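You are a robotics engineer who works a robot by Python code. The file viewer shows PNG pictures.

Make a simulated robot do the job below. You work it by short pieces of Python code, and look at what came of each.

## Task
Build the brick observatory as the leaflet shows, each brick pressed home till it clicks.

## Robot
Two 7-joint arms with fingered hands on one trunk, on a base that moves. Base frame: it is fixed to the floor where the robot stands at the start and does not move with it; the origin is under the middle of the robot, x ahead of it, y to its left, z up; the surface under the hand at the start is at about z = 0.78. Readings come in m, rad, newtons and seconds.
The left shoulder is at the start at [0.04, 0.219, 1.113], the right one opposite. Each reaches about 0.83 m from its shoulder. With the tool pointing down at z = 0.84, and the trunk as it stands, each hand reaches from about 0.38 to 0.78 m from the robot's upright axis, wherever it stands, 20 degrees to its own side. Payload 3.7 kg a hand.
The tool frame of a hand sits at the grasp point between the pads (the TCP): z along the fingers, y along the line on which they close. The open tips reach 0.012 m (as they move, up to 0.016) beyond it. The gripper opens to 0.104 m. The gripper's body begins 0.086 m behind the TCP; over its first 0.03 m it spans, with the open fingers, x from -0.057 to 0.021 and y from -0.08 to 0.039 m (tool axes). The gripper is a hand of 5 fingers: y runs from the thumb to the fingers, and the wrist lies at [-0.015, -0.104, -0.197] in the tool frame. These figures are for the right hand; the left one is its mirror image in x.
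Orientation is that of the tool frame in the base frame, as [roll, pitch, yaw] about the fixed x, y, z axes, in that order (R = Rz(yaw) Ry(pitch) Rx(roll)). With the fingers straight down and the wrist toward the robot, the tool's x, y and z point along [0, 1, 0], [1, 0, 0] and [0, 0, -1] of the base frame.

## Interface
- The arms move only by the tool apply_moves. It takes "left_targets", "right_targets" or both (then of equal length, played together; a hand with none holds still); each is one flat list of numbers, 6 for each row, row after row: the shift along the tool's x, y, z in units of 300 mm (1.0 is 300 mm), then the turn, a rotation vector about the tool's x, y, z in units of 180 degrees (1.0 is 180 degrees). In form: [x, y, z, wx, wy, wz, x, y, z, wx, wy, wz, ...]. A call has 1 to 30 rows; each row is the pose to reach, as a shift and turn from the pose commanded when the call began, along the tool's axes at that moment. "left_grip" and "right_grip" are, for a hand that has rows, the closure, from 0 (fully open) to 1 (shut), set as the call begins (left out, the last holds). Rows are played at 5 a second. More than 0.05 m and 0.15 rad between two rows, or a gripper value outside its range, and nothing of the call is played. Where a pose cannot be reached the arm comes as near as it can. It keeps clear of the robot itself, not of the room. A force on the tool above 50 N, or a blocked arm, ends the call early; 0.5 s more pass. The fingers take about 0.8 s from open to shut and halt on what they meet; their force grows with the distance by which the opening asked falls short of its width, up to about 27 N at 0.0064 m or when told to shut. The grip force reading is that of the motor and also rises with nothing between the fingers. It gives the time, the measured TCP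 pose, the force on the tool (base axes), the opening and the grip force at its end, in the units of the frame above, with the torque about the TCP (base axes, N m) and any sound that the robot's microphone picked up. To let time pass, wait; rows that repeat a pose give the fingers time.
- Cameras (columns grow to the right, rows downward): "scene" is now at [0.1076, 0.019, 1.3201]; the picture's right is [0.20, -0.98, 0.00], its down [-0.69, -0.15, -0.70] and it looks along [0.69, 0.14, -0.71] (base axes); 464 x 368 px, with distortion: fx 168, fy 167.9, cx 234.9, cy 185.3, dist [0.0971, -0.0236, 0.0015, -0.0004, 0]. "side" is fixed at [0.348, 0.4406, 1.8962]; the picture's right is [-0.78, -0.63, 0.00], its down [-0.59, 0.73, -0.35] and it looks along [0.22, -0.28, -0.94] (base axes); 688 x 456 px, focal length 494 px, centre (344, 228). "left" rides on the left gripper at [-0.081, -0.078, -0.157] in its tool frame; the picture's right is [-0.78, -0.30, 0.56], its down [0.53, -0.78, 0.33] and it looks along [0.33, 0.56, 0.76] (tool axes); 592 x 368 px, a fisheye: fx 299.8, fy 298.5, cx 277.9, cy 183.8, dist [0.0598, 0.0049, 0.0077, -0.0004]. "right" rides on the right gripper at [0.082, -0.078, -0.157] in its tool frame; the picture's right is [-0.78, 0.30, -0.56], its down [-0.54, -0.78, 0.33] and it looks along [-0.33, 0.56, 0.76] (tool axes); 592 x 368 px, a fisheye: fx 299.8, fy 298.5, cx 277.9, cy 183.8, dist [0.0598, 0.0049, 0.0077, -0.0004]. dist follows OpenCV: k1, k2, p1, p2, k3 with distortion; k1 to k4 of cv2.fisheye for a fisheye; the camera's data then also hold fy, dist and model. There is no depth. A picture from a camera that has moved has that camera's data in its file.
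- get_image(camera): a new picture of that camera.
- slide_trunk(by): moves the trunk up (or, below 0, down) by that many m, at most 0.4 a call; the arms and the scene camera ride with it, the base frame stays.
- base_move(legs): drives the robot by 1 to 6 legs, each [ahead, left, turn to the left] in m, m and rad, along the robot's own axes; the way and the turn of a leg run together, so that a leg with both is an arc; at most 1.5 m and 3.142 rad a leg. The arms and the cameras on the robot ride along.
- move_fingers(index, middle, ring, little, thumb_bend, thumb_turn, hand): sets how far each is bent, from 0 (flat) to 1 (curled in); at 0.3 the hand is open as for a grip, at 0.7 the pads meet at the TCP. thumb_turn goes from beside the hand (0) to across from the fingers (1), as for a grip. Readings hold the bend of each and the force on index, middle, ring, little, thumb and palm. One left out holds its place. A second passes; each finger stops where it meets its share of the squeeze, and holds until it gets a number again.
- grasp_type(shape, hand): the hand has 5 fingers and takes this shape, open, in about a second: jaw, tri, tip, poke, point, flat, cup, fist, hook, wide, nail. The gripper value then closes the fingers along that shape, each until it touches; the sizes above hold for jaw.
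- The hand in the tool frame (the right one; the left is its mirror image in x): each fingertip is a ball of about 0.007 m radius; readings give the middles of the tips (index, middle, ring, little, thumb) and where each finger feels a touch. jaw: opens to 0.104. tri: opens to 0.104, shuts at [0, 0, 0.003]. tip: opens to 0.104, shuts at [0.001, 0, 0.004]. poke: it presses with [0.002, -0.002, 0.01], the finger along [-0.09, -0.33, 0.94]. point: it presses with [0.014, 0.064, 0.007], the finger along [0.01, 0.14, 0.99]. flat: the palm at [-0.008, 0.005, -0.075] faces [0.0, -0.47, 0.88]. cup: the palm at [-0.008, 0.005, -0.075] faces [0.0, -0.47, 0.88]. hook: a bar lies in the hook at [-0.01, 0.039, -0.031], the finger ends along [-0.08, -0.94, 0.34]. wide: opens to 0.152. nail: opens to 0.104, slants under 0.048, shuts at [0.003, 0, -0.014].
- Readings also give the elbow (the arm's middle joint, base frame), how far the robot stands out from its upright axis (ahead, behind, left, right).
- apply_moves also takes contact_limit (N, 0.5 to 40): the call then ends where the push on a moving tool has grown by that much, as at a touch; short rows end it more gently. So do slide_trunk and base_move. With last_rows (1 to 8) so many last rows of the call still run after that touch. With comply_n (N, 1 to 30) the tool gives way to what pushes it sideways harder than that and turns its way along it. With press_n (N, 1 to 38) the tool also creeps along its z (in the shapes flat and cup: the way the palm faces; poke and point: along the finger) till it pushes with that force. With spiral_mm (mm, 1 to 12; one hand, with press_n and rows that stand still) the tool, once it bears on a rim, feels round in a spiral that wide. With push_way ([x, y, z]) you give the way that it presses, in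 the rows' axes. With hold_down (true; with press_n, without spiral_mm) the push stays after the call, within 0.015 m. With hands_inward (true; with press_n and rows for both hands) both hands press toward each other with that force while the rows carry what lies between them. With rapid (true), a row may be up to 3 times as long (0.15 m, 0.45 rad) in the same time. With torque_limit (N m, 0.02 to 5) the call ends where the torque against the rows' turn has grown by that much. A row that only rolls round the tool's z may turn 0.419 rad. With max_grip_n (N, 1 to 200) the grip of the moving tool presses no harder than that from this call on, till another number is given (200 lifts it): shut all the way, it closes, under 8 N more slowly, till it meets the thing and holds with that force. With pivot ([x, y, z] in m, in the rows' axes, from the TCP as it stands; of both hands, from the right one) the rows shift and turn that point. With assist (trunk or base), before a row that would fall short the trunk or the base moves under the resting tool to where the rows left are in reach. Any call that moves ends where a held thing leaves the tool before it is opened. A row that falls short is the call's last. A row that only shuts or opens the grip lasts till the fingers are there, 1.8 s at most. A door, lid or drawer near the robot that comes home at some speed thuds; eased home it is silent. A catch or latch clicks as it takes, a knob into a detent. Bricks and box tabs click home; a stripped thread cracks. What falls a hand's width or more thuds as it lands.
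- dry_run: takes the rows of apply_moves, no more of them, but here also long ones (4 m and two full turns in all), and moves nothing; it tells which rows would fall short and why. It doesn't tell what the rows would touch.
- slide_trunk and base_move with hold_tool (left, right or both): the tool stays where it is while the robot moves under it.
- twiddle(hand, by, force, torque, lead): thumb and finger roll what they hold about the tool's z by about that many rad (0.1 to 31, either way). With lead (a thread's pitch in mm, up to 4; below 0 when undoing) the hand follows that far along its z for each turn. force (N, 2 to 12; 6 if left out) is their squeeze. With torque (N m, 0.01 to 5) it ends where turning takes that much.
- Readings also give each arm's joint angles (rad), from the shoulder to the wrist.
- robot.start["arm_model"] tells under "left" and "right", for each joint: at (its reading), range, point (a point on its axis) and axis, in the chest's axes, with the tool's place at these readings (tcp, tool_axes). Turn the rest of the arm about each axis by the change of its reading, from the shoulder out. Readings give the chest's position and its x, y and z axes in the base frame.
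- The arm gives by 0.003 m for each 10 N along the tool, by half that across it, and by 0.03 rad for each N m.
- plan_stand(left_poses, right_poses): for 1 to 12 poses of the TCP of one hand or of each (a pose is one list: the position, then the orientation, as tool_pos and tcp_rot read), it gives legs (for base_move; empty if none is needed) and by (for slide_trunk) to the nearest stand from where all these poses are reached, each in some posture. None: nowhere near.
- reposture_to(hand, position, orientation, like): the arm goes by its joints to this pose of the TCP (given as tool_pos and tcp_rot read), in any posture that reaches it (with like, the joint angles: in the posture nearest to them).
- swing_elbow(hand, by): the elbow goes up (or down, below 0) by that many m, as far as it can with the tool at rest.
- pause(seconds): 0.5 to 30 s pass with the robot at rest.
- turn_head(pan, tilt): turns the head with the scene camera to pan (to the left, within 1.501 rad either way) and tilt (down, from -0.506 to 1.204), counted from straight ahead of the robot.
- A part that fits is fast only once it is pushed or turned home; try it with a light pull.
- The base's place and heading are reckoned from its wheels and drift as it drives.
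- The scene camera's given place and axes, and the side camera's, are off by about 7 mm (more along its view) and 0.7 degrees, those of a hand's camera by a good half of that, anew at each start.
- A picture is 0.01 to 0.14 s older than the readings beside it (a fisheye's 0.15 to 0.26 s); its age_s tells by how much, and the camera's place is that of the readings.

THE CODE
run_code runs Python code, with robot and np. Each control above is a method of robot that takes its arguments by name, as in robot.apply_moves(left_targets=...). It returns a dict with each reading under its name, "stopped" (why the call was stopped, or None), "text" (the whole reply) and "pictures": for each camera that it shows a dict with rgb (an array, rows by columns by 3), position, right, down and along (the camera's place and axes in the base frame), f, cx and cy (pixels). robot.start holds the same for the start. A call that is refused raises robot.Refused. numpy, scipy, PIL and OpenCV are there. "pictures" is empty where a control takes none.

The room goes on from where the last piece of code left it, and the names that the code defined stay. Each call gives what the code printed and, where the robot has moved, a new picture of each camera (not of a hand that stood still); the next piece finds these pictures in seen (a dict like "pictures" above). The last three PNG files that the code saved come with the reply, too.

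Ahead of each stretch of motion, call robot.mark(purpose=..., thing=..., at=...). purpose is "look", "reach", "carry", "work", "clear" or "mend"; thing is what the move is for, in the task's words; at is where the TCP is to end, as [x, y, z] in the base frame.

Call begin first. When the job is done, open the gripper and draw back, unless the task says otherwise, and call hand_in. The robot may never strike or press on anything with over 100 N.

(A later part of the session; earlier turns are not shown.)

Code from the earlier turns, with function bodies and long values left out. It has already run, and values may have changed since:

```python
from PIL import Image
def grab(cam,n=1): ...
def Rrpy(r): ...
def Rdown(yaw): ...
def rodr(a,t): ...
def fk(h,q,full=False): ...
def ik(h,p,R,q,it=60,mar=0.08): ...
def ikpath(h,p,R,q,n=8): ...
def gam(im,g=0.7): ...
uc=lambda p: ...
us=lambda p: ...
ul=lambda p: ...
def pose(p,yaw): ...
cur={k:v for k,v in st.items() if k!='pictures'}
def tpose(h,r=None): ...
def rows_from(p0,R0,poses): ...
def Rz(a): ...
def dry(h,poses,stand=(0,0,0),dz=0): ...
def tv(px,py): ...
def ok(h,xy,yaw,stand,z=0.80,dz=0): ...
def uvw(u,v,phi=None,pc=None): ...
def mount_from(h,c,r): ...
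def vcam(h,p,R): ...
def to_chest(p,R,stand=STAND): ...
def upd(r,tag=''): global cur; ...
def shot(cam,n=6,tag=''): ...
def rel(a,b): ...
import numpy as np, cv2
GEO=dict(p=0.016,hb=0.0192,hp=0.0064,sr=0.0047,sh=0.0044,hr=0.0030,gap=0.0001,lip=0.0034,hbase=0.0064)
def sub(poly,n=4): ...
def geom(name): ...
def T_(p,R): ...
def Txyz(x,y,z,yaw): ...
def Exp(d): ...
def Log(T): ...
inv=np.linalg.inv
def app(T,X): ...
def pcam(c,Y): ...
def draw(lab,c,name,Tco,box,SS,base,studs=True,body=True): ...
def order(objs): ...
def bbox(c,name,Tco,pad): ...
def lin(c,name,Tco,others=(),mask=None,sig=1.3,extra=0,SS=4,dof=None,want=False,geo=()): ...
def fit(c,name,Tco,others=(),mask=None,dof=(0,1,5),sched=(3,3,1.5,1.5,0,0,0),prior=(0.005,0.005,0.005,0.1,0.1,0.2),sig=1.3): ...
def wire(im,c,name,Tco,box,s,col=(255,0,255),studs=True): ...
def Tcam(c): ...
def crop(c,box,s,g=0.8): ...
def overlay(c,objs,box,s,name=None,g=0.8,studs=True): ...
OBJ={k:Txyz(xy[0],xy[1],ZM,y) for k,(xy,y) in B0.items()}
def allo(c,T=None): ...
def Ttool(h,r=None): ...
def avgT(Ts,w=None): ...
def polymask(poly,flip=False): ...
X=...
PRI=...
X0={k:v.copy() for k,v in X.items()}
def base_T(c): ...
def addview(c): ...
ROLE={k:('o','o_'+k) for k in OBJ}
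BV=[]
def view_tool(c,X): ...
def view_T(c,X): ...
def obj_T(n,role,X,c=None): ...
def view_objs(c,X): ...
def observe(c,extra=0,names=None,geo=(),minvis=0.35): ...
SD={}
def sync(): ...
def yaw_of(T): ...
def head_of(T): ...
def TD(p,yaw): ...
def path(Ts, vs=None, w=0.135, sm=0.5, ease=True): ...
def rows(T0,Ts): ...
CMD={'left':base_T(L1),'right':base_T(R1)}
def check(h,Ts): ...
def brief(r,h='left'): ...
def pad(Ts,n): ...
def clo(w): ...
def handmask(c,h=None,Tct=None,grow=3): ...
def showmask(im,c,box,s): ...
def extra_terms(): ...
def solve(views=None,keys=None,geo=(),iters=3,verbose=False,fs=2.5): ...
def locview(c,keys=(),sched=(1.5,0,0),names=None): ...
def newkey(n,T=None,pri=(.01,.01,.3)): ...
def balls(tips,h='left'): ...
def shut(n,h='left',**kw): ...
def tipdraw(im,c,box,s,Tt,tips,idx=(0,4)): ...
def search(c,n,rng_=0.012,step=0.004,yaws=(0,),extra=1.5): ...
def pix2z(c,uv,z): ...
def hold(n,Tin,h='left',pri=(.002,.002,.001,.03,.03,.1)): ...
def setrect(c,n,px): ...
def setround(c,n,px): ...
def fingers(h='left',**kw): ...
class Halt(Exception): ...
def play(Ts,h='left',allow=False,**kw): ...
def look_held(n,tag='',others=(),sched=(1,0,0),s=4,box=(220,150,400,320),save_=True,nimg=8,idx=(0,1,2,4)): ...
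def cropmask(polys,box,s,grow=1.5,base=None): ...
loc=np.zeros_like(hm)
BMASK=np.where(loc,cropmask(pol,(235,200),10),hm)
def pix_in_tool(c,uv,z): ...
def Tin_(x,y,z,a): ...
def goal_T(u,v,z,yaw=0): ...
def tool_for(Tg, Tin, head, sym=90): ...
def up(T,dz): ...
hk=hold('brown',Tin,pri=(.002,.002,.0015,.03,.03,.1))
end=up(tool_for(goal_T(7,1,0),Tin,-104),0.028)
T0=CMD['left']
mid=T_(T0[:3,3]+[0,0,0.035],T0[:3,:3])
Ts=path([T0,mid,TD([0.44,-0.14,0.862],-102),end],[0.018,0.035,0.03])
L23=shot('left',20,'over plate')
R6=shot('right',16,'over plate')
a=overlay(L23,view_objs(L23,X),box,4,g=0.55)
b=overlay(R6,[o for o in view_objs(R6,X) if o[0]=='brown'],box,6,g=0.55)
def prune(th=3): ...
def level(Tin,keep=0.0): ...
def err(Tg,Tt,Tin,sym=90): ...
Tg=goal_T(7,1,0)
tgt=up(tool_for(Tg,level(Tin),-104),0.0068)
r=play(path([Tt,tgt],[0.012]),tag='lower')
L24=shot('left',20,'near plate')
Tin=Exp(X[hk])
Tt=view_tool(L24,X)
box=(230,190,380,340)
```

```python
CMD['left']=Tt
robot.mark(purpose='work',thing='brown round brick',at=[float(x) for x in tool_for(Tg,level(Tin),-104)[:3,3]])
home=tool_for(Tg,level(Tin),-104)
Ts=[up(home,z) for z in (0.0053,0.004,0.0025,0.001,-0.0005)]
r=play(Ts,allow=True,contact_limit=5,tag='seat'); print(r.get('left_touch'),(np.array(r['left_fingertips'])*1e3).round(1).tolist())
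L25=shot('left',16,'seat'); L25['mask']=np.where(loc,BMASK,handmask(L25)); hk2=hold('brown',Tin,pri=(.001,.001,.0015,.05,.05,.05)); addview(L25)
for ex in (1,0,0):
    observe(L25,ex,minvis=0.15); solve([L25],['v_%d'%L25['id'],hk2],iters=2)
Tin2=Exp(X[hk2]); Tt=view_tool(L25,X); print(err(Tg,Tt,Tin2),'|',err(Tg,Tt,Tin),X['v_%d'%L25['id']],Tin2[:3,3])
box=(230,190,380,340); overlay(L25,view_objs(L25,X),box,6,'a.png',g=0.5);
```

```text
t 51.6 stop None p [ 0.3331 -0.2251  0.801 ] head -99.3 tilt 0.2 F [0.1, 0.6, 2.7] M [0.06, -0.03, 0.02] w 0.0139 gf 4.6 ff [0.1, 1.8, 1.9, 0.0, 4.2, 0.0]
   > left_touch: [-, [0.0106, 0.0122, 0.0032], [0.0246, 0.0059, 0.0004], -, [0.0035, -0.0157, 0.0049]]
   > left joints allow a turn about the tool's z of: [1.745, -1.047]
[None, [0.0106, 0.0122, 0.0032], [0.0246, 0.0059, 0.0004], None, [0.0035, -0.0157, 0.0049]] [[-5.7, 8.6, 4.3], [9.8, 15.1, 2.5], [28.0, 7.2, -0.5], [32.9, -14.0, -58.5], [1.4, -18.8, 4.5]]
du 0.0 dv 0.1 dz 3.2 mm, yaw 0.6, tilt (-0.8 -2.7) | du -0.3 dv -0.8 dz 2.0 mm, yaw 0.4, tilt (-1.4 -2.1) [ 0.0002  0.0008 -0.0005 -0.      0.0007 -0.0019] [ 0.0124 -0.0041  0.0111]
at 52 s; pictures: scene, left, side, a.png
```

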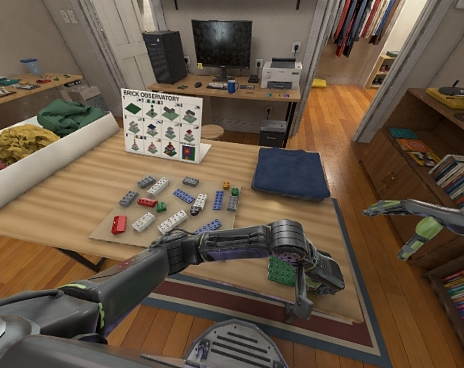

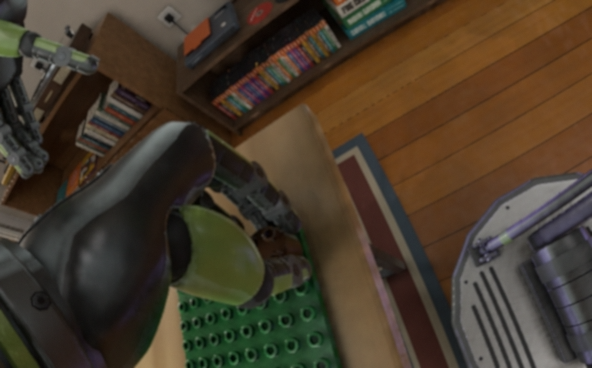

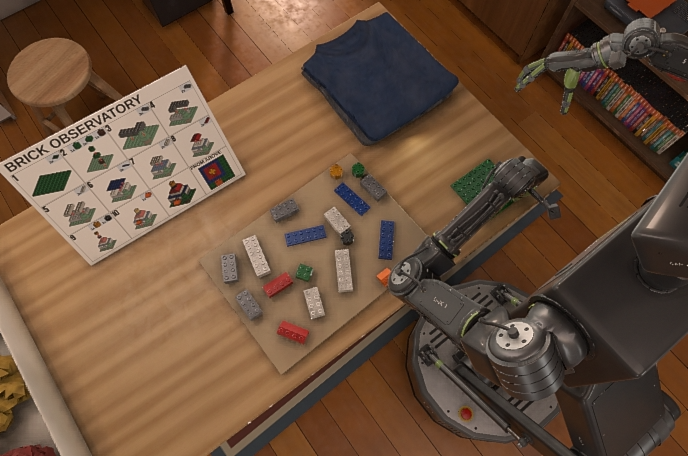

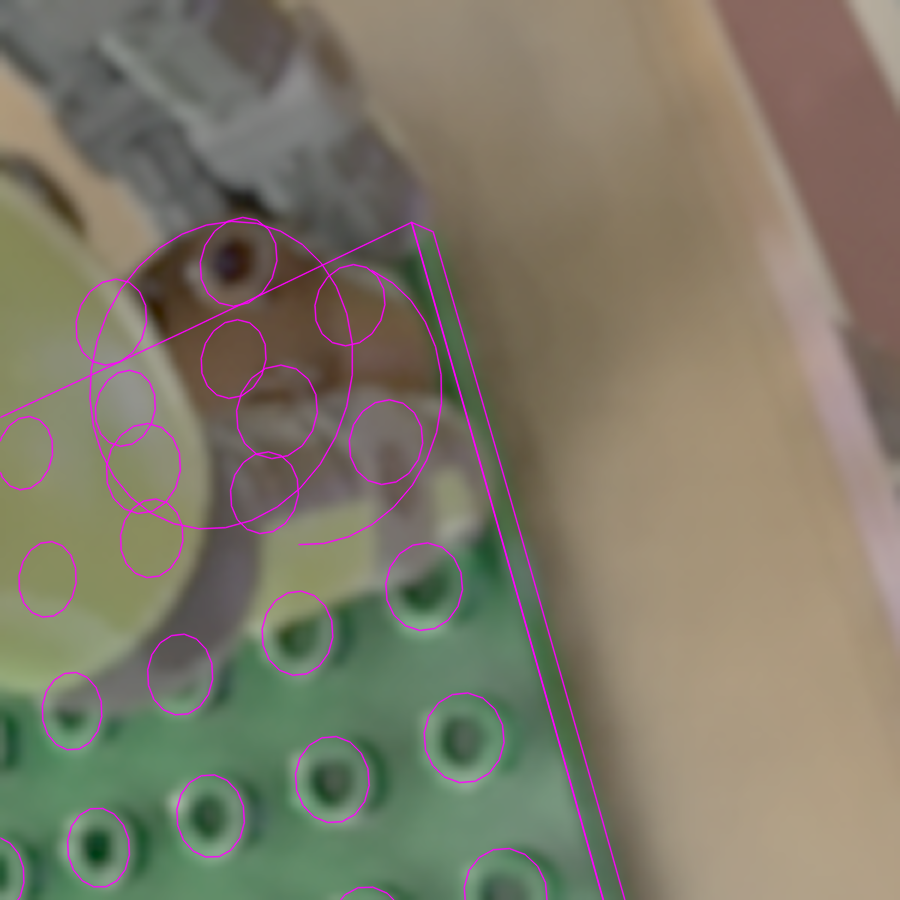

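```python
CMD['left']=Tt
r=fingers(index=0.60,middle=0.555,ring=0.645,thumb_bend=0.54)
T0=Ttool('left'); CMD['left']=Tt
hov=TD(Tg[:3,3]+[0,0,0.055],-90)
r=play(path([Tt,up(Tt,0.030),hov],[0.012,0.015]),tag='rise',max_grip_n=10)
def placed(n,u,v,z,yaw=0,dz=0.002):
    k='p_%s_%d'%(n,len(X)); X[k]=np.array([0,0,dz,0,0,0.]); X0[k]=X[k].copy(); PRI[k]=[.002,.002,.003,.05,.05,.06]; ROLE[n]=('p',k,(u,v,z,yaw),ROLE['plate'][1]); return k
_objT=obj_T
def obj_T(n,role,X,c=None):
    if role[0]=='p': return _objT(n,('b',role[3],role[2]),X)@Exp(X[role[1]])
    return _objT(n,role,X,c)
def pstr(k): return 'du %.1f dv %.1f dz %.1f mm tilt (%.1f %.1f) yaw %.1f'%(*(X[k][:3]*1e3),*np.degrees(X[k][3:]))+' sd '+str((SD[k]*[1e3,1e3,1e3,57,57,57]).round(1))
def lookLR(keys=(),sched=(1,0,0),nl=12,nr=16,tag='',right=True):
    cl=shot('left',nl,tag); cl['mask']=handmask(cl); addview(cl); cs=[cl]
    if right:
        cr=shot('right',nr,tag); addview(cr); cr['mask']=handmask(cr)|handmask(cr,'left',inv(view_T(cr,X))@view_tool(cl,X),grow=5); cs.append(cr)
        cr['skip']=[n for n,r_ in ROLE.items() if r_[0]=='o' and n!='plate']
    for ex in sched:
        for c in cs: observe(c,ex,minvis=0.15)
        solve(cs,['v_%d'%c['id'] for c in cs]+list(keys),iters=2)
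    sync(); return cs
def showLR(cs,names,center,sl=5,sr=9,hl=75,hr=42,name='a.png',g=0.55,studs=True):
    ims=[]
    for c,s,hh in zip(cs,(sl,sr),(hl,hr)):
        u=pcam(c,app(inv(view_T(c,X)),center)).round().astype(int); u=np.clip(u,hh,[592-hh,368-hh]); box=(u[0]-hh,u[1]-hh,u[0]+hh,u[1]+hh)
        ims.append(overlay(c,[o for o in view_objs(c,X) if o[0] in names],box,s,g=g,studs=studs))
    hh=min(i.shape[0] for i in ims); Image.fromarray(np.hstack([i[:hh] for i in ims])).save(name)
pk=placed('brown',7,1,0,dz=0.003)
cs=lookLR([pk]); print(pstr(pk),[X['v_%d'%c['id']] for c in cs]); showLR(cs,['brown','plate'],OBJ['brown'][:3,3])
```

```text
t 52.9 stop None p [ 0.3332 -0.2254  0.798 ] head -99.3 tilt 0.2 F [0.5, 0.6, -1.2] M [0.0, 0.0, 0.0] w 0.0337 gf 0.0 ff [0.0, 0.0, 0.0, 0.0, 0.2, 0.0]
   > left_mean force: [-0.38, 0.17, 1.35]
   > right_mean force: [-0.26, 0.26, -0.17]
[[-6.1, 16.0, 3.7], [10.9, 26.1, 3.6], [27.9, 15.0, 0.0], [32.9, -14.0, -58.5], [0.6, -32.6, 3.4]] [0.63, 0.55, 0.64, 0.95, 0.54, 1.0]
t 54.7 stop None p [ 0.3471 -0.2237  0.8401] head -89.8 tilt 0.2 F [0.2, -0.1, 0.7] M [0.03, 0.03, 0.0] w 0.0344 gf 0.1 ff [0.0, 0.1, 0.1, 0.0, 0.1, 0.0]
   > left joints allow a turn about the tool's z of: [2.094, -1.047]
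du -0.2 dv -0.2 dz 1.4 mm tilt (-1.0 0.1) yaw 0.5 sd [0.7 0.9 1.5 1.9 1.7 1.7] [array([-0.0012,  0.0007,  0.0001, -0.0006, -0.0006, -0.0003]), array([ 0.0003, -0.0006,  0.0001,  0.0014,  0.0006, -0.0012])]
at 55 s; pictures: scene, left, side, a.png
```

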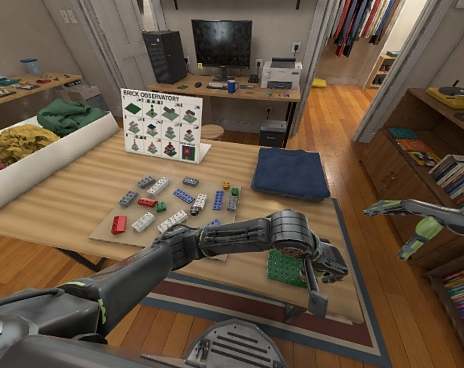

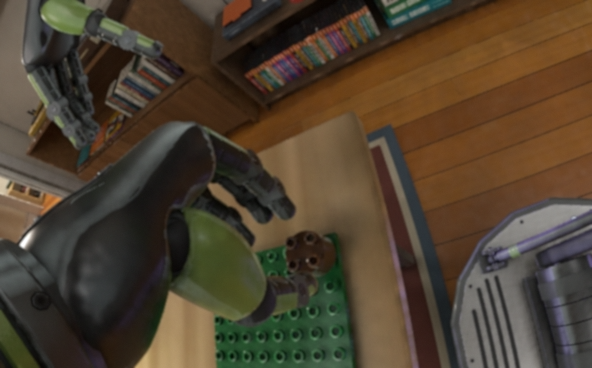

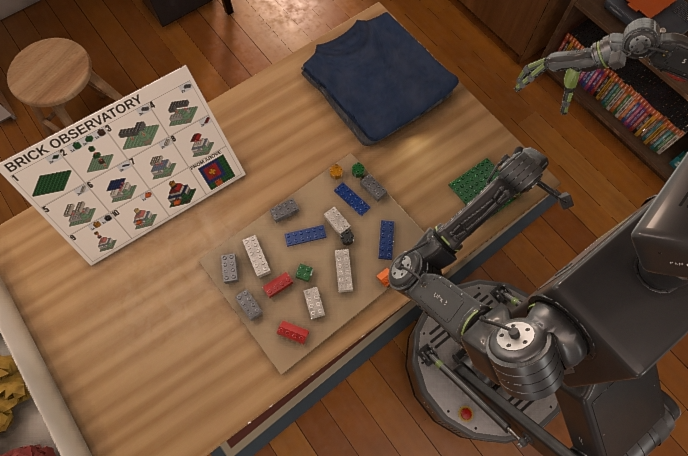

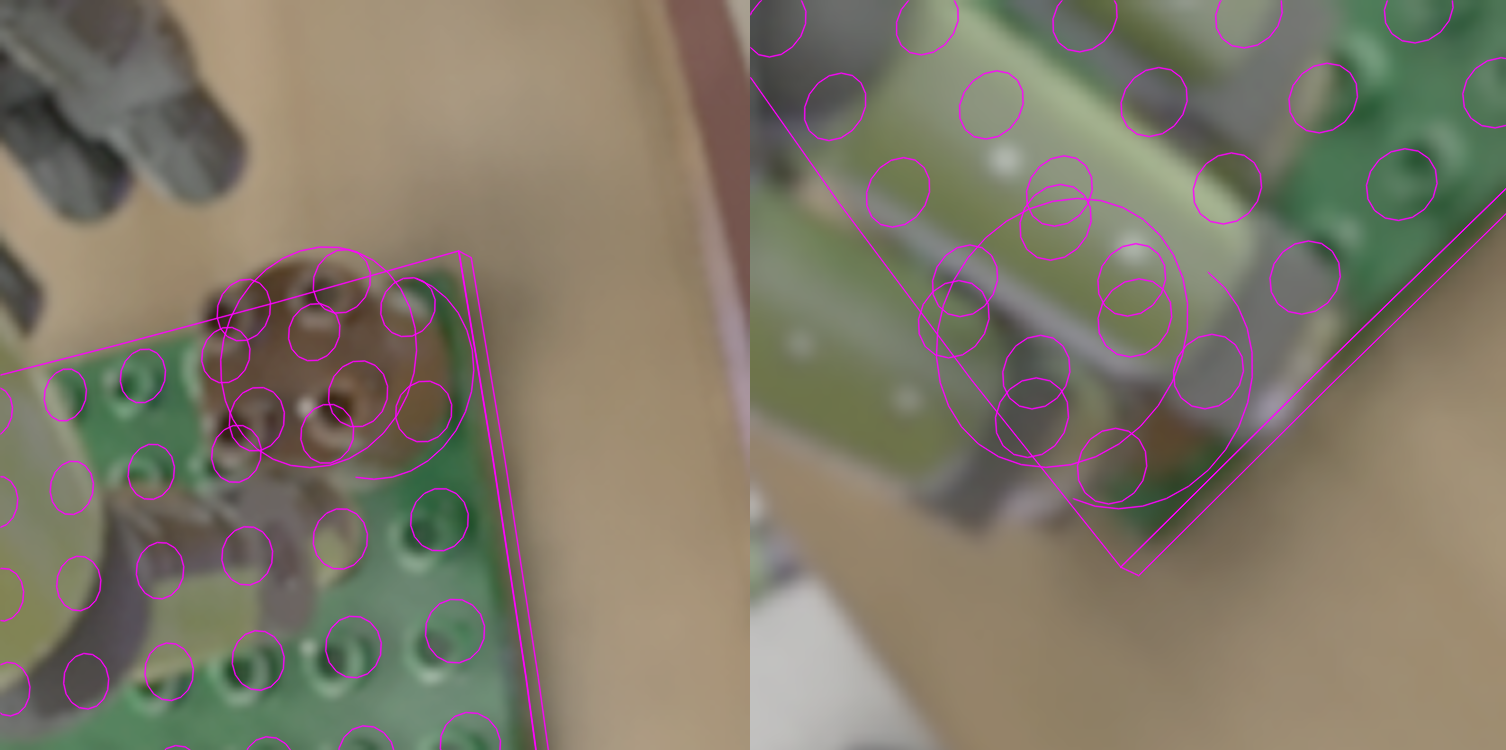

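```python
def newplate(cs=(),pri=(.004,.004,.04)):
    k=newkey('plate',pri=pri)
    for n,r_ in list(ROLE.items()):
        if r_[0]=='b': ROLE[n]=('b',k,r_[2])
        if r_[0]=='p': ROLE[n]=('p',r_[1],r_[2],k)
    for c in cs: c['objs']=dict(ROLE)
    return k
def refit(cs,keys,sched=(2,1,0,0)):
    for ex in sched:
        for c in cs: observe(c,ex,minvis=0.15)
        solve(cs,['v_%d'%c['id'] for c in cs]+list(keys),iters=2)
    sync()
for c in cs: X['v_%d'%c['id']][:]=0
X[pk][:]=X0[pk]
kp=newplate(cs); print(search(cs[0],'plate',0.006,0.002,(0,),extra=0)); refit(cs,[kp,pk],(1,0,0,0))
print(X[kp],X['o_plate'],pstr(pk),[X['v_%d'%c['id']] for c in cs]); showLR(cs,['brown','plate'],OBJ['brown'][:3,3])
```

```text
(1.0995329324719794, np.float64(0.006), np.float64(0.002), 0)
[ 0.4097 -0.1891 -1.8364] [ 0.4046 -0.1897 -1.8248] du -0.3 dv 1.1 dz 2.5 mm tilt (2.4 1.9) yaw 0.8 sd [0.5 0.7 1.  0.9 0.8 0.7] [array([-0.    ,  0.0004,  0.0001,  0.0002, -0.0003,  0.0007]), array([ 0.0005, -0.    , -0.0001,  0.    ,  0.0011, -0.0004])]
at 55 s; pictures: a.png
```

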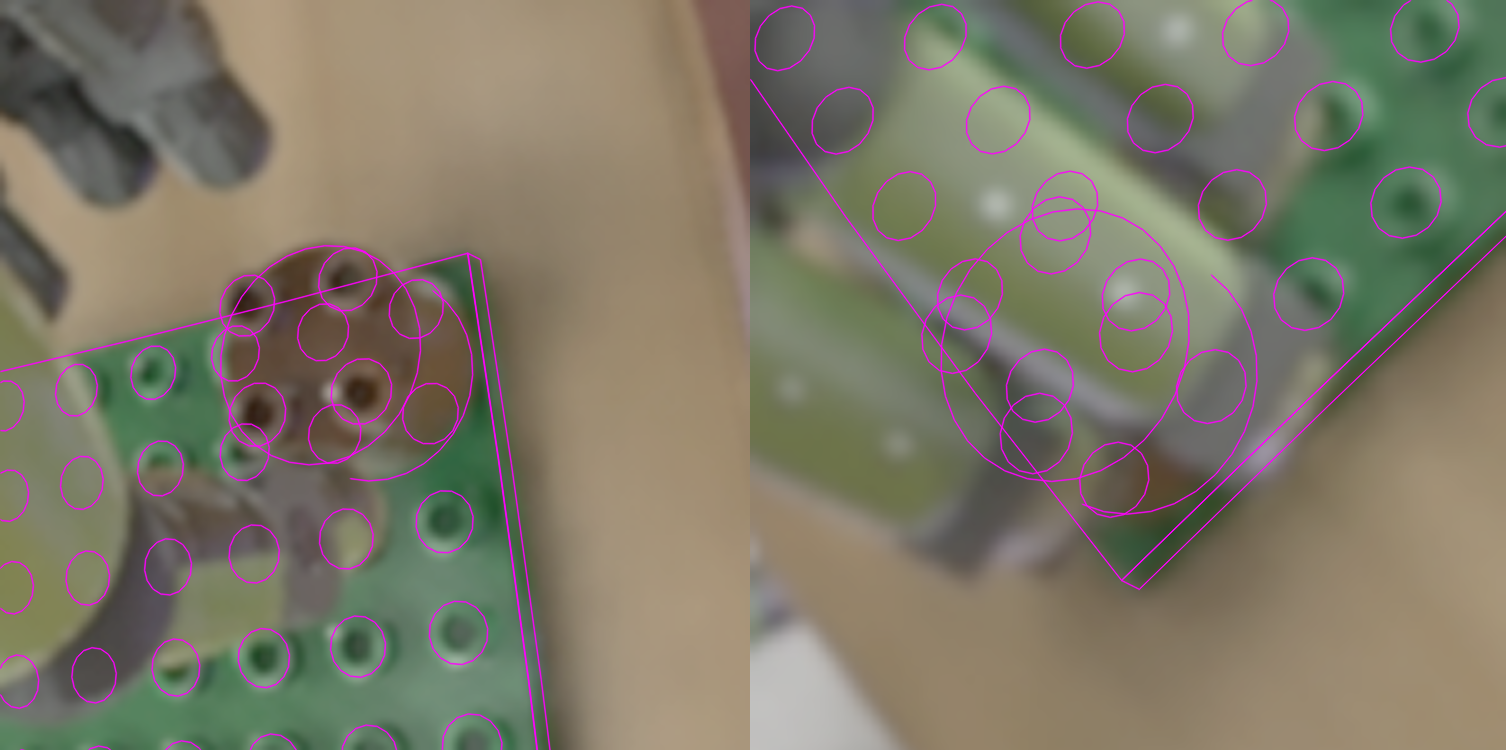

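```python
Tg=goal_T(7,1,0); top=Tg[:3,3]+[0,0,0.0192]
robot.mark(purpose='work',thing='brown round brick',at=[float(x) for x in top+[0,0,0.01]])
CMD['left']=view_tool(cs[0],X)
r=upd(robot.grasp_type(shape='poke',hand='left')); brief(r); print((np.array(r['left_fingertips'])*1e3).round(1).tolist())
tip=np.array(r['left_fingertips'][0]); T0=CMD['left']
def over(p,head,tip): R=Rdown(head); return T_(np.array(p)-R@tip,R)
tgt=over(top+[0,0,0.007+0.008],-90,tip)
r=play(path([T0,tgt],[0.008]),tag='to press')
cs=lookLR([],right=False,sched=(0,)); Tt=view_tool(cs[0],X); print('tip vs top',(app(Tt,tip)-top)*1e3)
box=(220,160,380,330); im=overlay(cs[0],[o for o in view_objs(cs[0],X) if o[0]=='brown'],box,4,g=0.55); tipdraw(im,cs[0],box,4,Tt,cur['left_fingertips'],(0,)); Image.fromarray(im).save('a.png')
```

```text
t 56.3 stop None p [ 0.3471 -0.2236  0.8401] head -89.9 tilt 0.3 F [-0.5, 1.3, 0.2] M [-0.03, -0.02, 0.0] w 0.0 gf 0.0 ff [0.0, 0.0, 0.0, 0.0, 0.0, 0.1]
[[-2.2, 4.4, 4.9], [9.1, -4.4, -44.7], [25.7, -7.7, -52.2], [38.2, -8.3, -54.9], [-12.9, 0.9, -37.2]]
t 57.4 stop None p [ 0.3547 -0.2158  0.8258] head -89.9 tilt 0.2 F [-0.5, 0.1, -0.4] M [0.0, -0.02, -0.02] w 0.0 gf 0.1 ff [0.0, 0.1, 0.0, 0.0, 0.1, 0.0]
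   > left joints allow a turn about the tool's z of: [2.094, -1.047]
tip vs top [ 1.4569  2.0612 14.96  ]
at 57 s; pictures: scene, left, side, a.png
```

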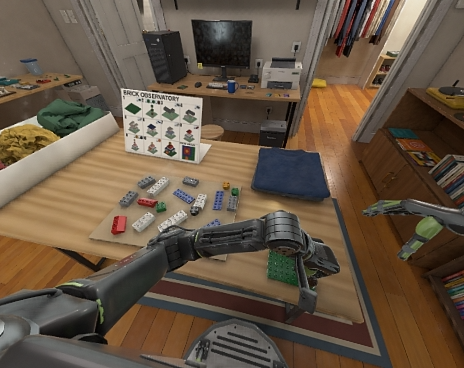

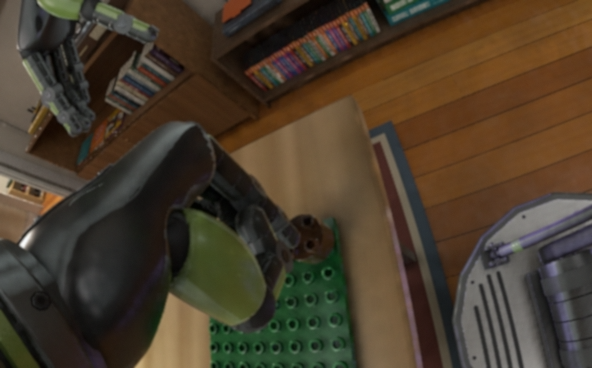

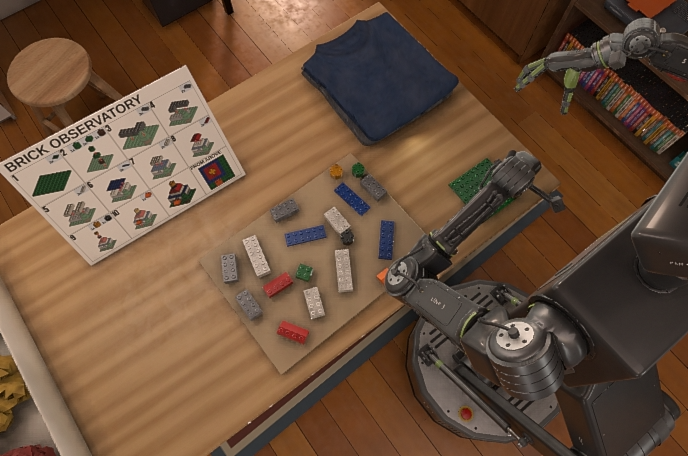

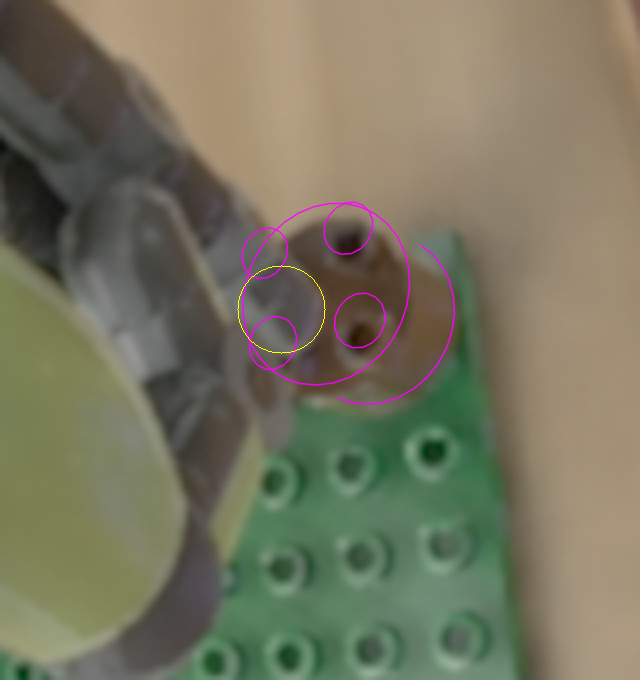

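```python
c=cs[0]; X['v_%d'%c['id']][:]=0
m=c['mask'].astype(np.uint8); cv2.fillPoly(m,[np.array([(215,195),(262,195),(295,250),(295,275),(272,325),(245,340),(200,300)])],1); c['mask']=m>0
kp=newplate(cs); pk=placed('brown',7,1,0,dz=0.0025); c['objs']=dict(ROLE); refit(cs,[kp,pk],(2,1,1,0,0,0))
print(X[kp],pstr(pk),X['v_%d'%c['id']])
Tt=view_tool(c,X); Tg=goal_T(7,1,0); top=Tg[:3,3]+[0,0,0.0192]; print('tip vs top',(app(Tt,tip)-top)*1e3)
box=(220,160,380,330); im=overlay(c,view_objs(c,X),box,4,g=0.55); tipdraw(im,c,box,4,Tt,cur['left_fingertips'],(0,)); Image.fromarray(im).save('a.png')
```

```text
[ 0.4108 -0.1866 -1.8404] du 0.1 dv 1.6 dz 1.7 mm tilt (0.4 2.0) yaw 1.0 sd [0.6 0.6 1.  1.2 1.1 1.1] [-0.0001  0.     -0.0009  0.0003  0.0015  0.    ]
tip vs top [ 0.6514 -0.2938 15.618 ]
at 57 s; pictures: a.png
```

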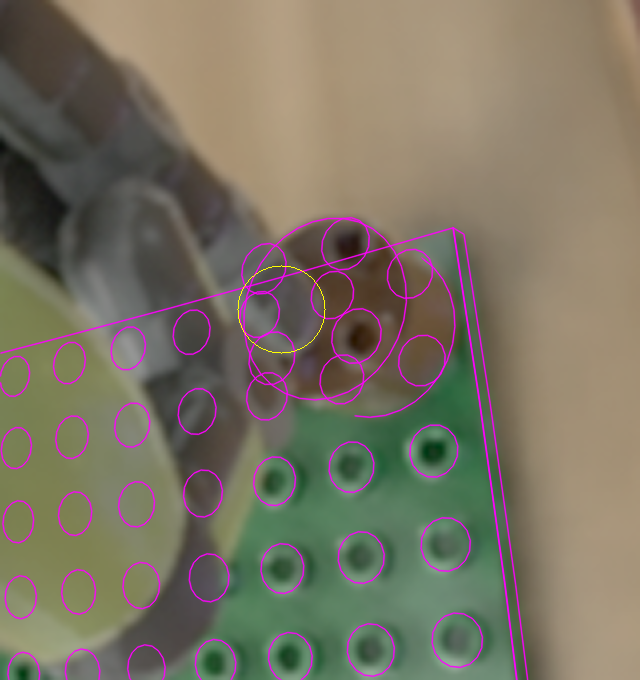

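```python
CMD['left']=Tt
T1=over(top+[0,0,0.013],-90,tip)
Ts=[up(T1,-0.003*i) for i in range(6)]
r=play(Ts,allow=True,contact_limit=18,tag='press'); print(r.get('left_touch'),(np.array(r['left_fingertips'][0])*1e3).round(1).tolist(), 'tip over top',(app(Ttool('left'),r['left_fingertips'][0])-top)*1e3)
```

```text
t 59.1 stop None p [ 0.353  -0.2191  0.8155] head -89.9 tilt 0.2 F [1.0, -0.5, 14.9] M [-0.02, 0.07, 0.0] w 0.0 gf 0.1 ff [15.3, 0.0, 0.0, 0.0, 0.0, 0.0]
   > left_touch: [[-0.0049, 0.0002, 0.0097], -, -, -, -]
   > left joints allow a turn about the tool's z of: [2.094, -1.047]
[[-0.0049, 0.0002, 0.0097], None, None, None, None] [-3.3, -3.2, 1.6] tip over top [-2.1014  4.1877  7.7408]
at 59 s; pictures: scene, left, side
```

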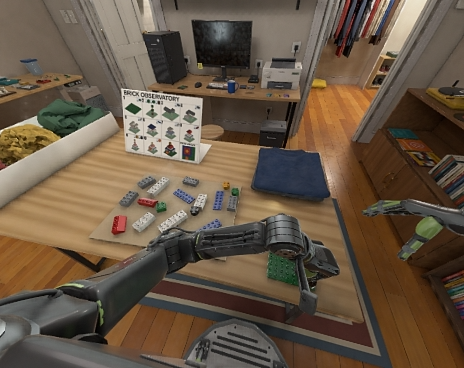

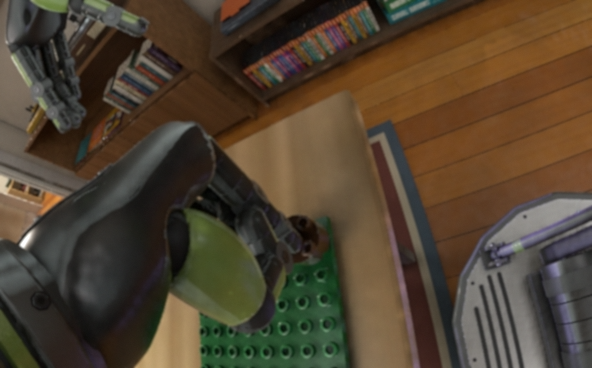

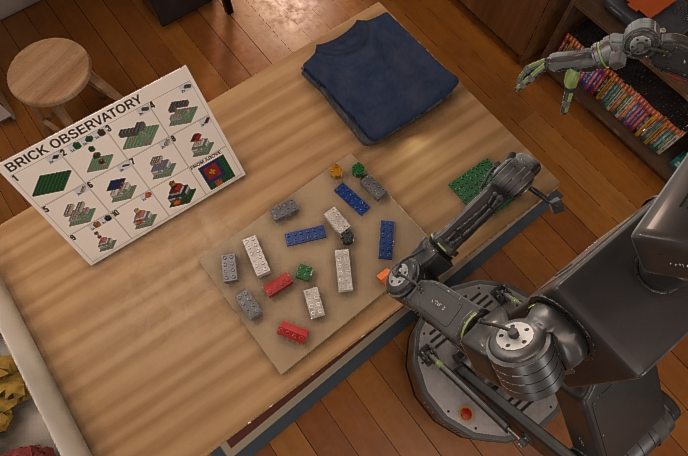

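```python
POKEP=[(215,195),(262,195),(297,228),(303,248),(295,275),(272,325),(245,340),(200,300)]
def pokemask(c):
    m=handmask(c).astype(np.uint8); cv2.fillPoly(m,[np.array(POKEP)],1); return m>0
kp=newplate(); pk=placed('brown',7,1,0,dz=0.0015)
c=shot('left',16,'pressing'); c['mask']=pokemask(c); addview(c); cs=[c]
print(search(c,'plate',0.004,0.002,(0,),extra=0)); refit(cs,[kp,pk],(1,0,0,0)); print(X[kp],pstr(pk),X['v_%d'%c['id']])
Tt=view_tool(c,X); Tg=goal_T(7,1,0); top=Tg[:3,3]+[0,0,0.0192]; print('tip vs top',(app(Tt,cur['left_fingertips'][0])-top)*1e3,(app(Tt,cur['left_touch'][0])-top)*1e3)
box=(250,190,360,300); a=overlay(c,view_objs(c,X),box,7,g=0.55); Image.fromarray(np.hstack([a,crop(c,box,7,0.55)])).save('a.png')
```

```text
(0.98109611025057, np.float64(-0.002), np.float64(0.0), 0)
[ 0.4097 -0.1875 -1.8404] du 0.1 dv 0.9 dz 0.0 mm tilt (2.7 -2.6) yaw 1.7 sd [0.6 0.6 1.1 1.1 1.  1. ] [-0.     -0.     -0.0006  0.0001  0.0009  0.    ]
tip vs top [-1.3562  5.4987  8.2503] [-2.9429  2.0697  0.1599]
at 59 s; pictures: a.png
```

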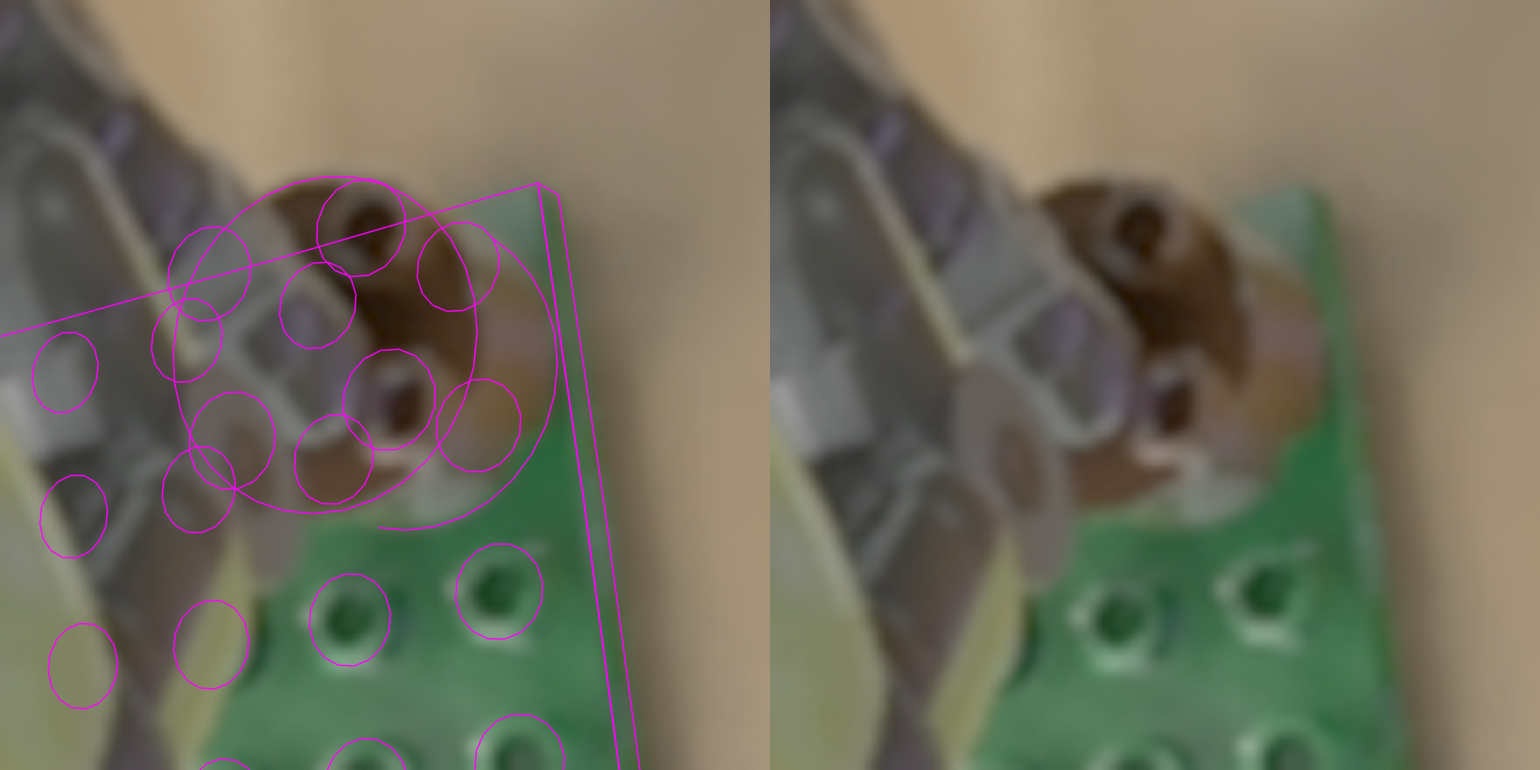

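```python
T0=CMD['left']
Ts=[T0@Exp(np.array([0,0.0006*i,0.0018*i,0,0,0])) for i in range(1,6)]
r=play(Ts,allow=True,contact_limit=12,tag='press'); print(r.get('left_touch'),(np.array(r['left_fingertips'][0])*1e3).round(1).tolist(), 'tip over top',(app(Ttool('left'),r['left_fingertips'][0])-top)*1e3)
```

```text
t 60.8 stop stopped in row 5 (left hand): the force on the tool changed by as much as was asked; the commanded pose now lies on the row's line, as far along as the tool got p [ 0.3534 -0.2236  0.8181] head -90.0 tilt 0.7 F [1.0, -0.3, 7.3] M [-0.06, 0.05, 0.0] w 0.0 gf 0.1 ff [6.5, 0.0, 0.0, 0.1, 0.0, 0.1]
   > left_touch: [[-0.0035, 0.0083, 0.0119], -, -, -, -]
   > left joints allow a turn about the tool's z of: [2.094, -1.047]
   > heard: click
   > stopped in row 5 (left hand): the force on the tool changed by as much as was asked; the commanded pose now lies on the row's line, as far along as the tool got
[[-0.0035, 0.0083, 0.0119], None, None, None, None] [-0.4, 5.6, 4.1] tip over top [ 2.3706 -8.256   7.9257]
at 61 s; pictures: scene, left, side
```

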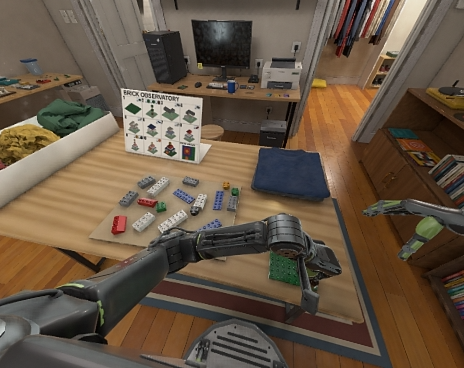

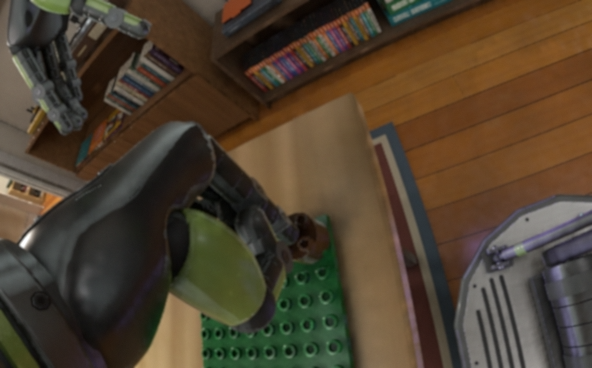

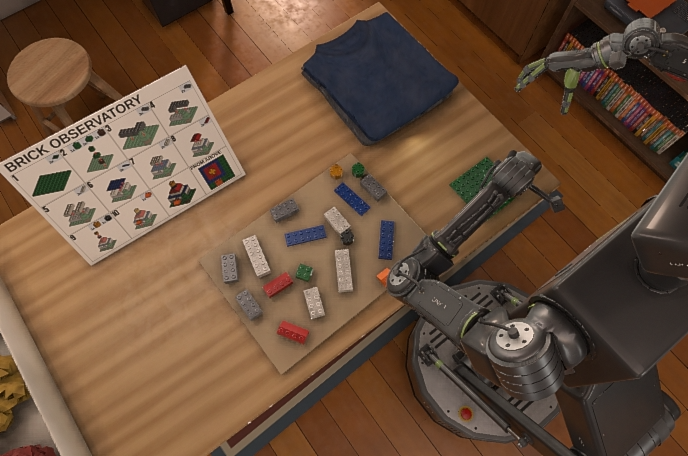

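```python
def mark(p,th,T): robot.mark(purpose=p,thing=th,at=[float(x) for x in (T[:3,3] if np.ndim(T)==2 else T)])
def built(n,u,v,z,yaw=0): ROLE[n]=('b',ROLE['plate'][1],(u,v,z,yaw))
built('brown',7,1,0)
T0=Ttool('left'); CMD['left']=T0
mark('clear','brown round brick',up(T0,0.045))
r=play(path([T0,up(T0,0.025),TD(T0[:3,3]+[0.015,0.02,0.05],-88)],[0.02,0.025]),tag='rise')
g=OBJ['gsq']; hd=yaw_of(g)-90
mark('reach','green square brick',g[:3,3]+[0,0,0.016])
r=upd(robot.grasp_type(shape='tri',hand='left'))
hov=TD(g[:3,3]+[0,0,0.06],hd); T0=CMD['left']
Ts=path([T0,TD([0.48,0.02,0.885],-80),hov],[0.044,0.044]); 
r=play(Ts,grip=clo(0.044),tag='hover gsq',max_grip_n=10)
kp=newplate(); cs=lookLR([kp],right=True,sched=(1.5,0,0)); print(X[kp],X['v_%d'%cs[0]['id']],{n:round(o['chi'],1) for n,o in cs[0]['obs'].items()})
box=(230,150,430,350); a=overlay(cs[0],view_objs(cs[0],X),box,4,g=0.7); box=(15,165,149,299); b=overlay(cs[1],view_objs(cs[1],X),box,6,g=0.55,studs=False)
Image.fromarray(np.hstack([a,b[:800]])).save('a.png')
```

```text
t 62.2 stop None p [ 0.37   -0.2024  0.866 ] head -88.1 tilt 0.1 F [0.3, 0.2, 0.3] M [-0.01, 0.03, 0.0] w 0.0 gf 0.1 ff [0.1, 0.0, 0.0, 0.0, 0.1, 0.0]
   > left joints allow a turn about the tool's z of: [2.618, -0.873]
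t 66.7 stop None p [0.6157 0.2595 0.8465] head -70.9 tilt 0.2 F [0.4, -0.5, -0.6] M [0.0, -0.02, 0.0] w 0.0436 gf 0.0 ff [0.0, 0.0, 0.0, 0.0, 0.1, 0.1]
   > left joints allow a turn about the tool's z of: [2.443, -3.316]
[ 0.4101 -0.189  -1.8307] [ 0.0003 -0.0003 -0.0002 -0.0004  0.0004 -0.0001] {'greyFL': np.float64(0.6), 'red1': np.float64(0.4), 'gsq': np.float64(1.0), 'w4N': np.float64(0.6), 'w6N': np.float64(1.8), 'blue1': np.float64(0.4), 'blue2': np.float64(0.7), 'blue3': np.float64(0.7), 'w4F': np.float64(1.1), 'black': np.float64(0.5), 'yellow': np.float64(0.9), 'ground': np.float64(0.7), 'greyR': np.float64(0.5), 'orange': np.float64(1.2)}
at 67 s; pictures: scene, left, side, a.png
```

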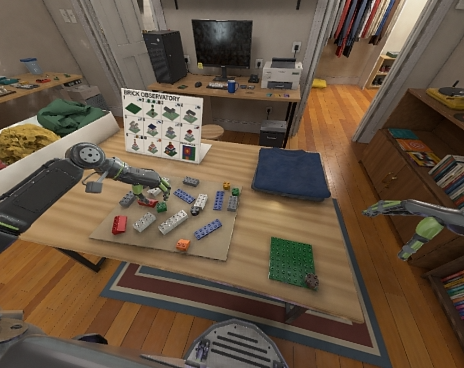

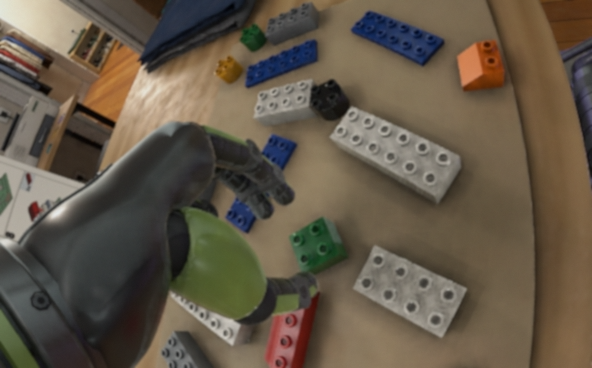

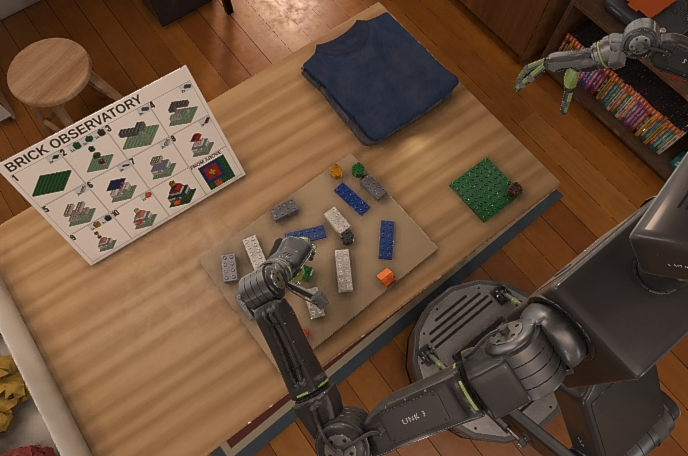

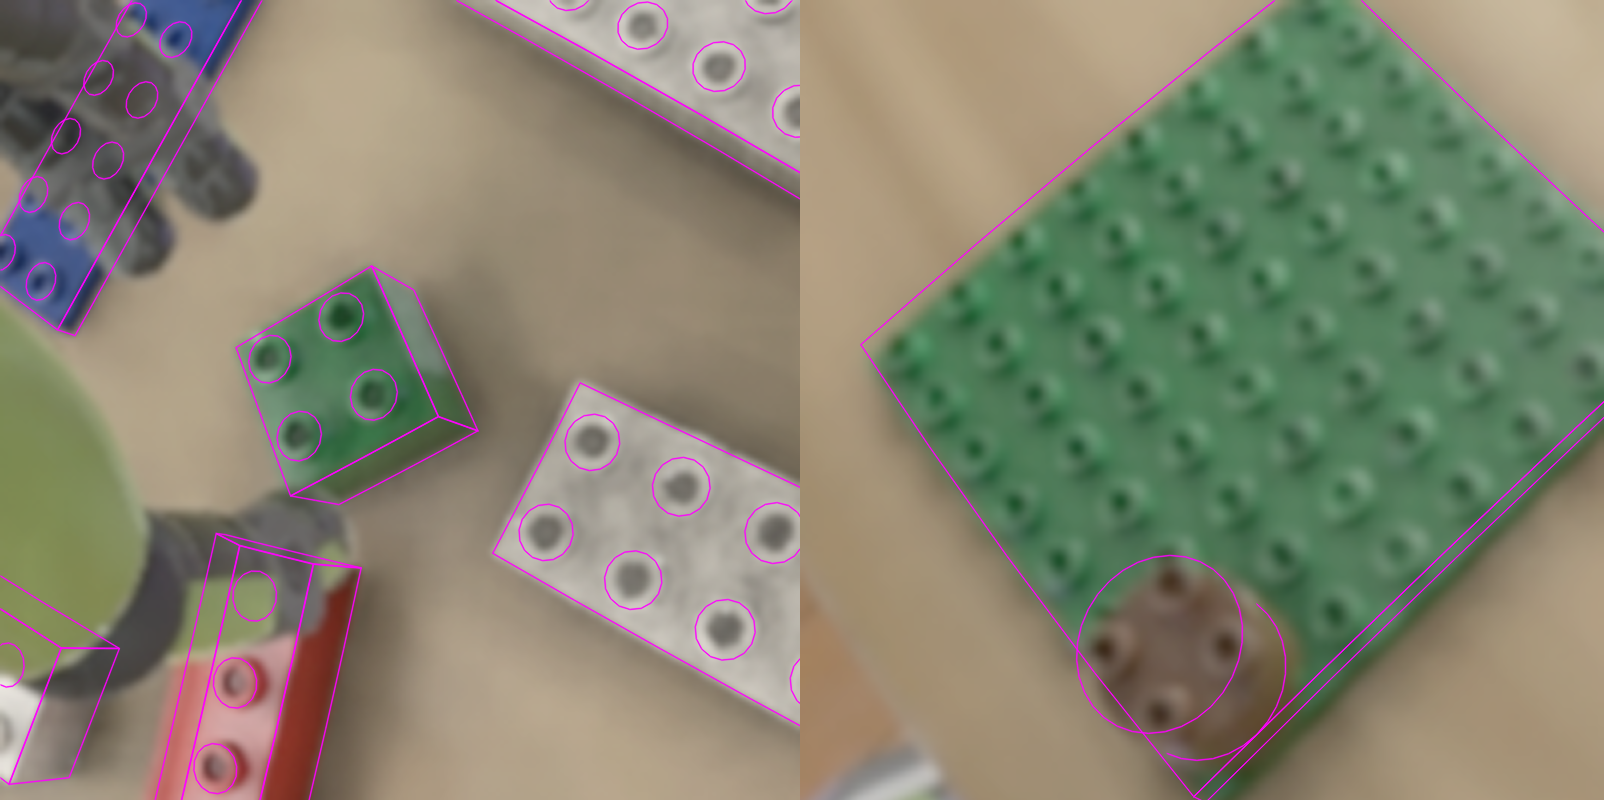

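```python
def refit(cs,keys,sched=(1.5,0),maxit=6,names=None):
    for i in range(len(sched)+maxit):
        ex=sched[i] if i<len(sched) else 0
        old={k:X[k].copy() for k in list(keys)+['v_%d'%c['id'] for c in cs]}
        for c in cs: observe(c,ex,minvis=0.15,names=names)
        solve(cs,list(old),iters=2)
        ch=max(np.abs((X[k]-old[k])*([1,1,0.03] if len(X[k])==3 else [1,1,1,.02,.02,.02])).max() for k in old)
        if i>=len(sched)-1 and ch<0.00008: break
    sync(); return i+1
cr=cs[1]; print(search(cr,'plate',0.004,0.002,(0,),extra=0),refit([cr],[kp],(0,)),X[kp],X['v_%d'%cr['id']])
cl=cs[0]; refit([cl],[ROLE['gsq'][1]],(0,),1); g=OBJ['gsq']; hd=yaw_of(g)-90
CMD['left']=view_tool(cl,X)
tgt=TD(g[:3,3]+[0,0,0.016],hd)@Exp(np.array([0,0.0007,0,0,0,0]))
r=play(path([CMD['left'],up(tgt,0.022),tgt],[0.016,0.012]),tag='down')
L,Tt=look_held('gsq',save_=False); print(Log(inv(tgt)@Tt)); CMD['left']=Tt
r=shut(10); print(r.get('left_touch'))
L,Tt=look_held('gsq',idx=(0,1,4))
```

```text
(0.6669772782946243, np.float64(0.0), np.float64(-0.004), 0) 4 [ 0.4095 -0.1922 -1.8144] [ 0.0002  0.     -0.0004  0.0005  0.001   0.0003]
t 68.3 stop None p [0.618  0.2544 0.8043] head -71.5 tilt 0.3 F [0.7, -0.5, -0.9] M [0.01, 0.04, -0.02] w 0.0436 gf 0.0 ff [0.0, 0.1, 0.0, 0.0, 0.0, 0.0]
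   > left joints allow a turn about the tool's z of: [2.443, -3.316]
brick in tool [-0.0009 -0.0016  0.0164] [0.6171 0.2559 0.3257] yaw 18.7 sd 4.2
[ 0.0008  0.0007 -0.0004 -0.001   0.0038 -0.0028]
t 69.4 stop None p [0.6187 0.2529 0.8087] head -71.3 tilt 0.5 F [1.1, -2.8, 6.1] M [-0.18, -0.02, 0.03] w 0.0157 gf 2.5 ff [0.1, 0.1, 0.0, 0.0, 0.0, 0.1]
   > left_mean force: [0.13, -0.6, 1.7]
   > right_mean force: [0.32, 0.01, 0.07]
   > left joints allow a turn about the tool's z of: [2.443, -3.316]
[[-0.0092, 0.0157, 0.0043], [0.0086, 0.0154, 0.0047], [-0.0002, -0.0219, 0.0037]] [0.62, 0.63, 0.95, 0.96, 0.62, 1.0]
None
brick in tool [-0.0004 -0.0023  0.0187] [0.6174 0.2557 0.3415] yaw 19.6 sd 4.0
at 69 s; pictures: scene, left, side, a.png
```

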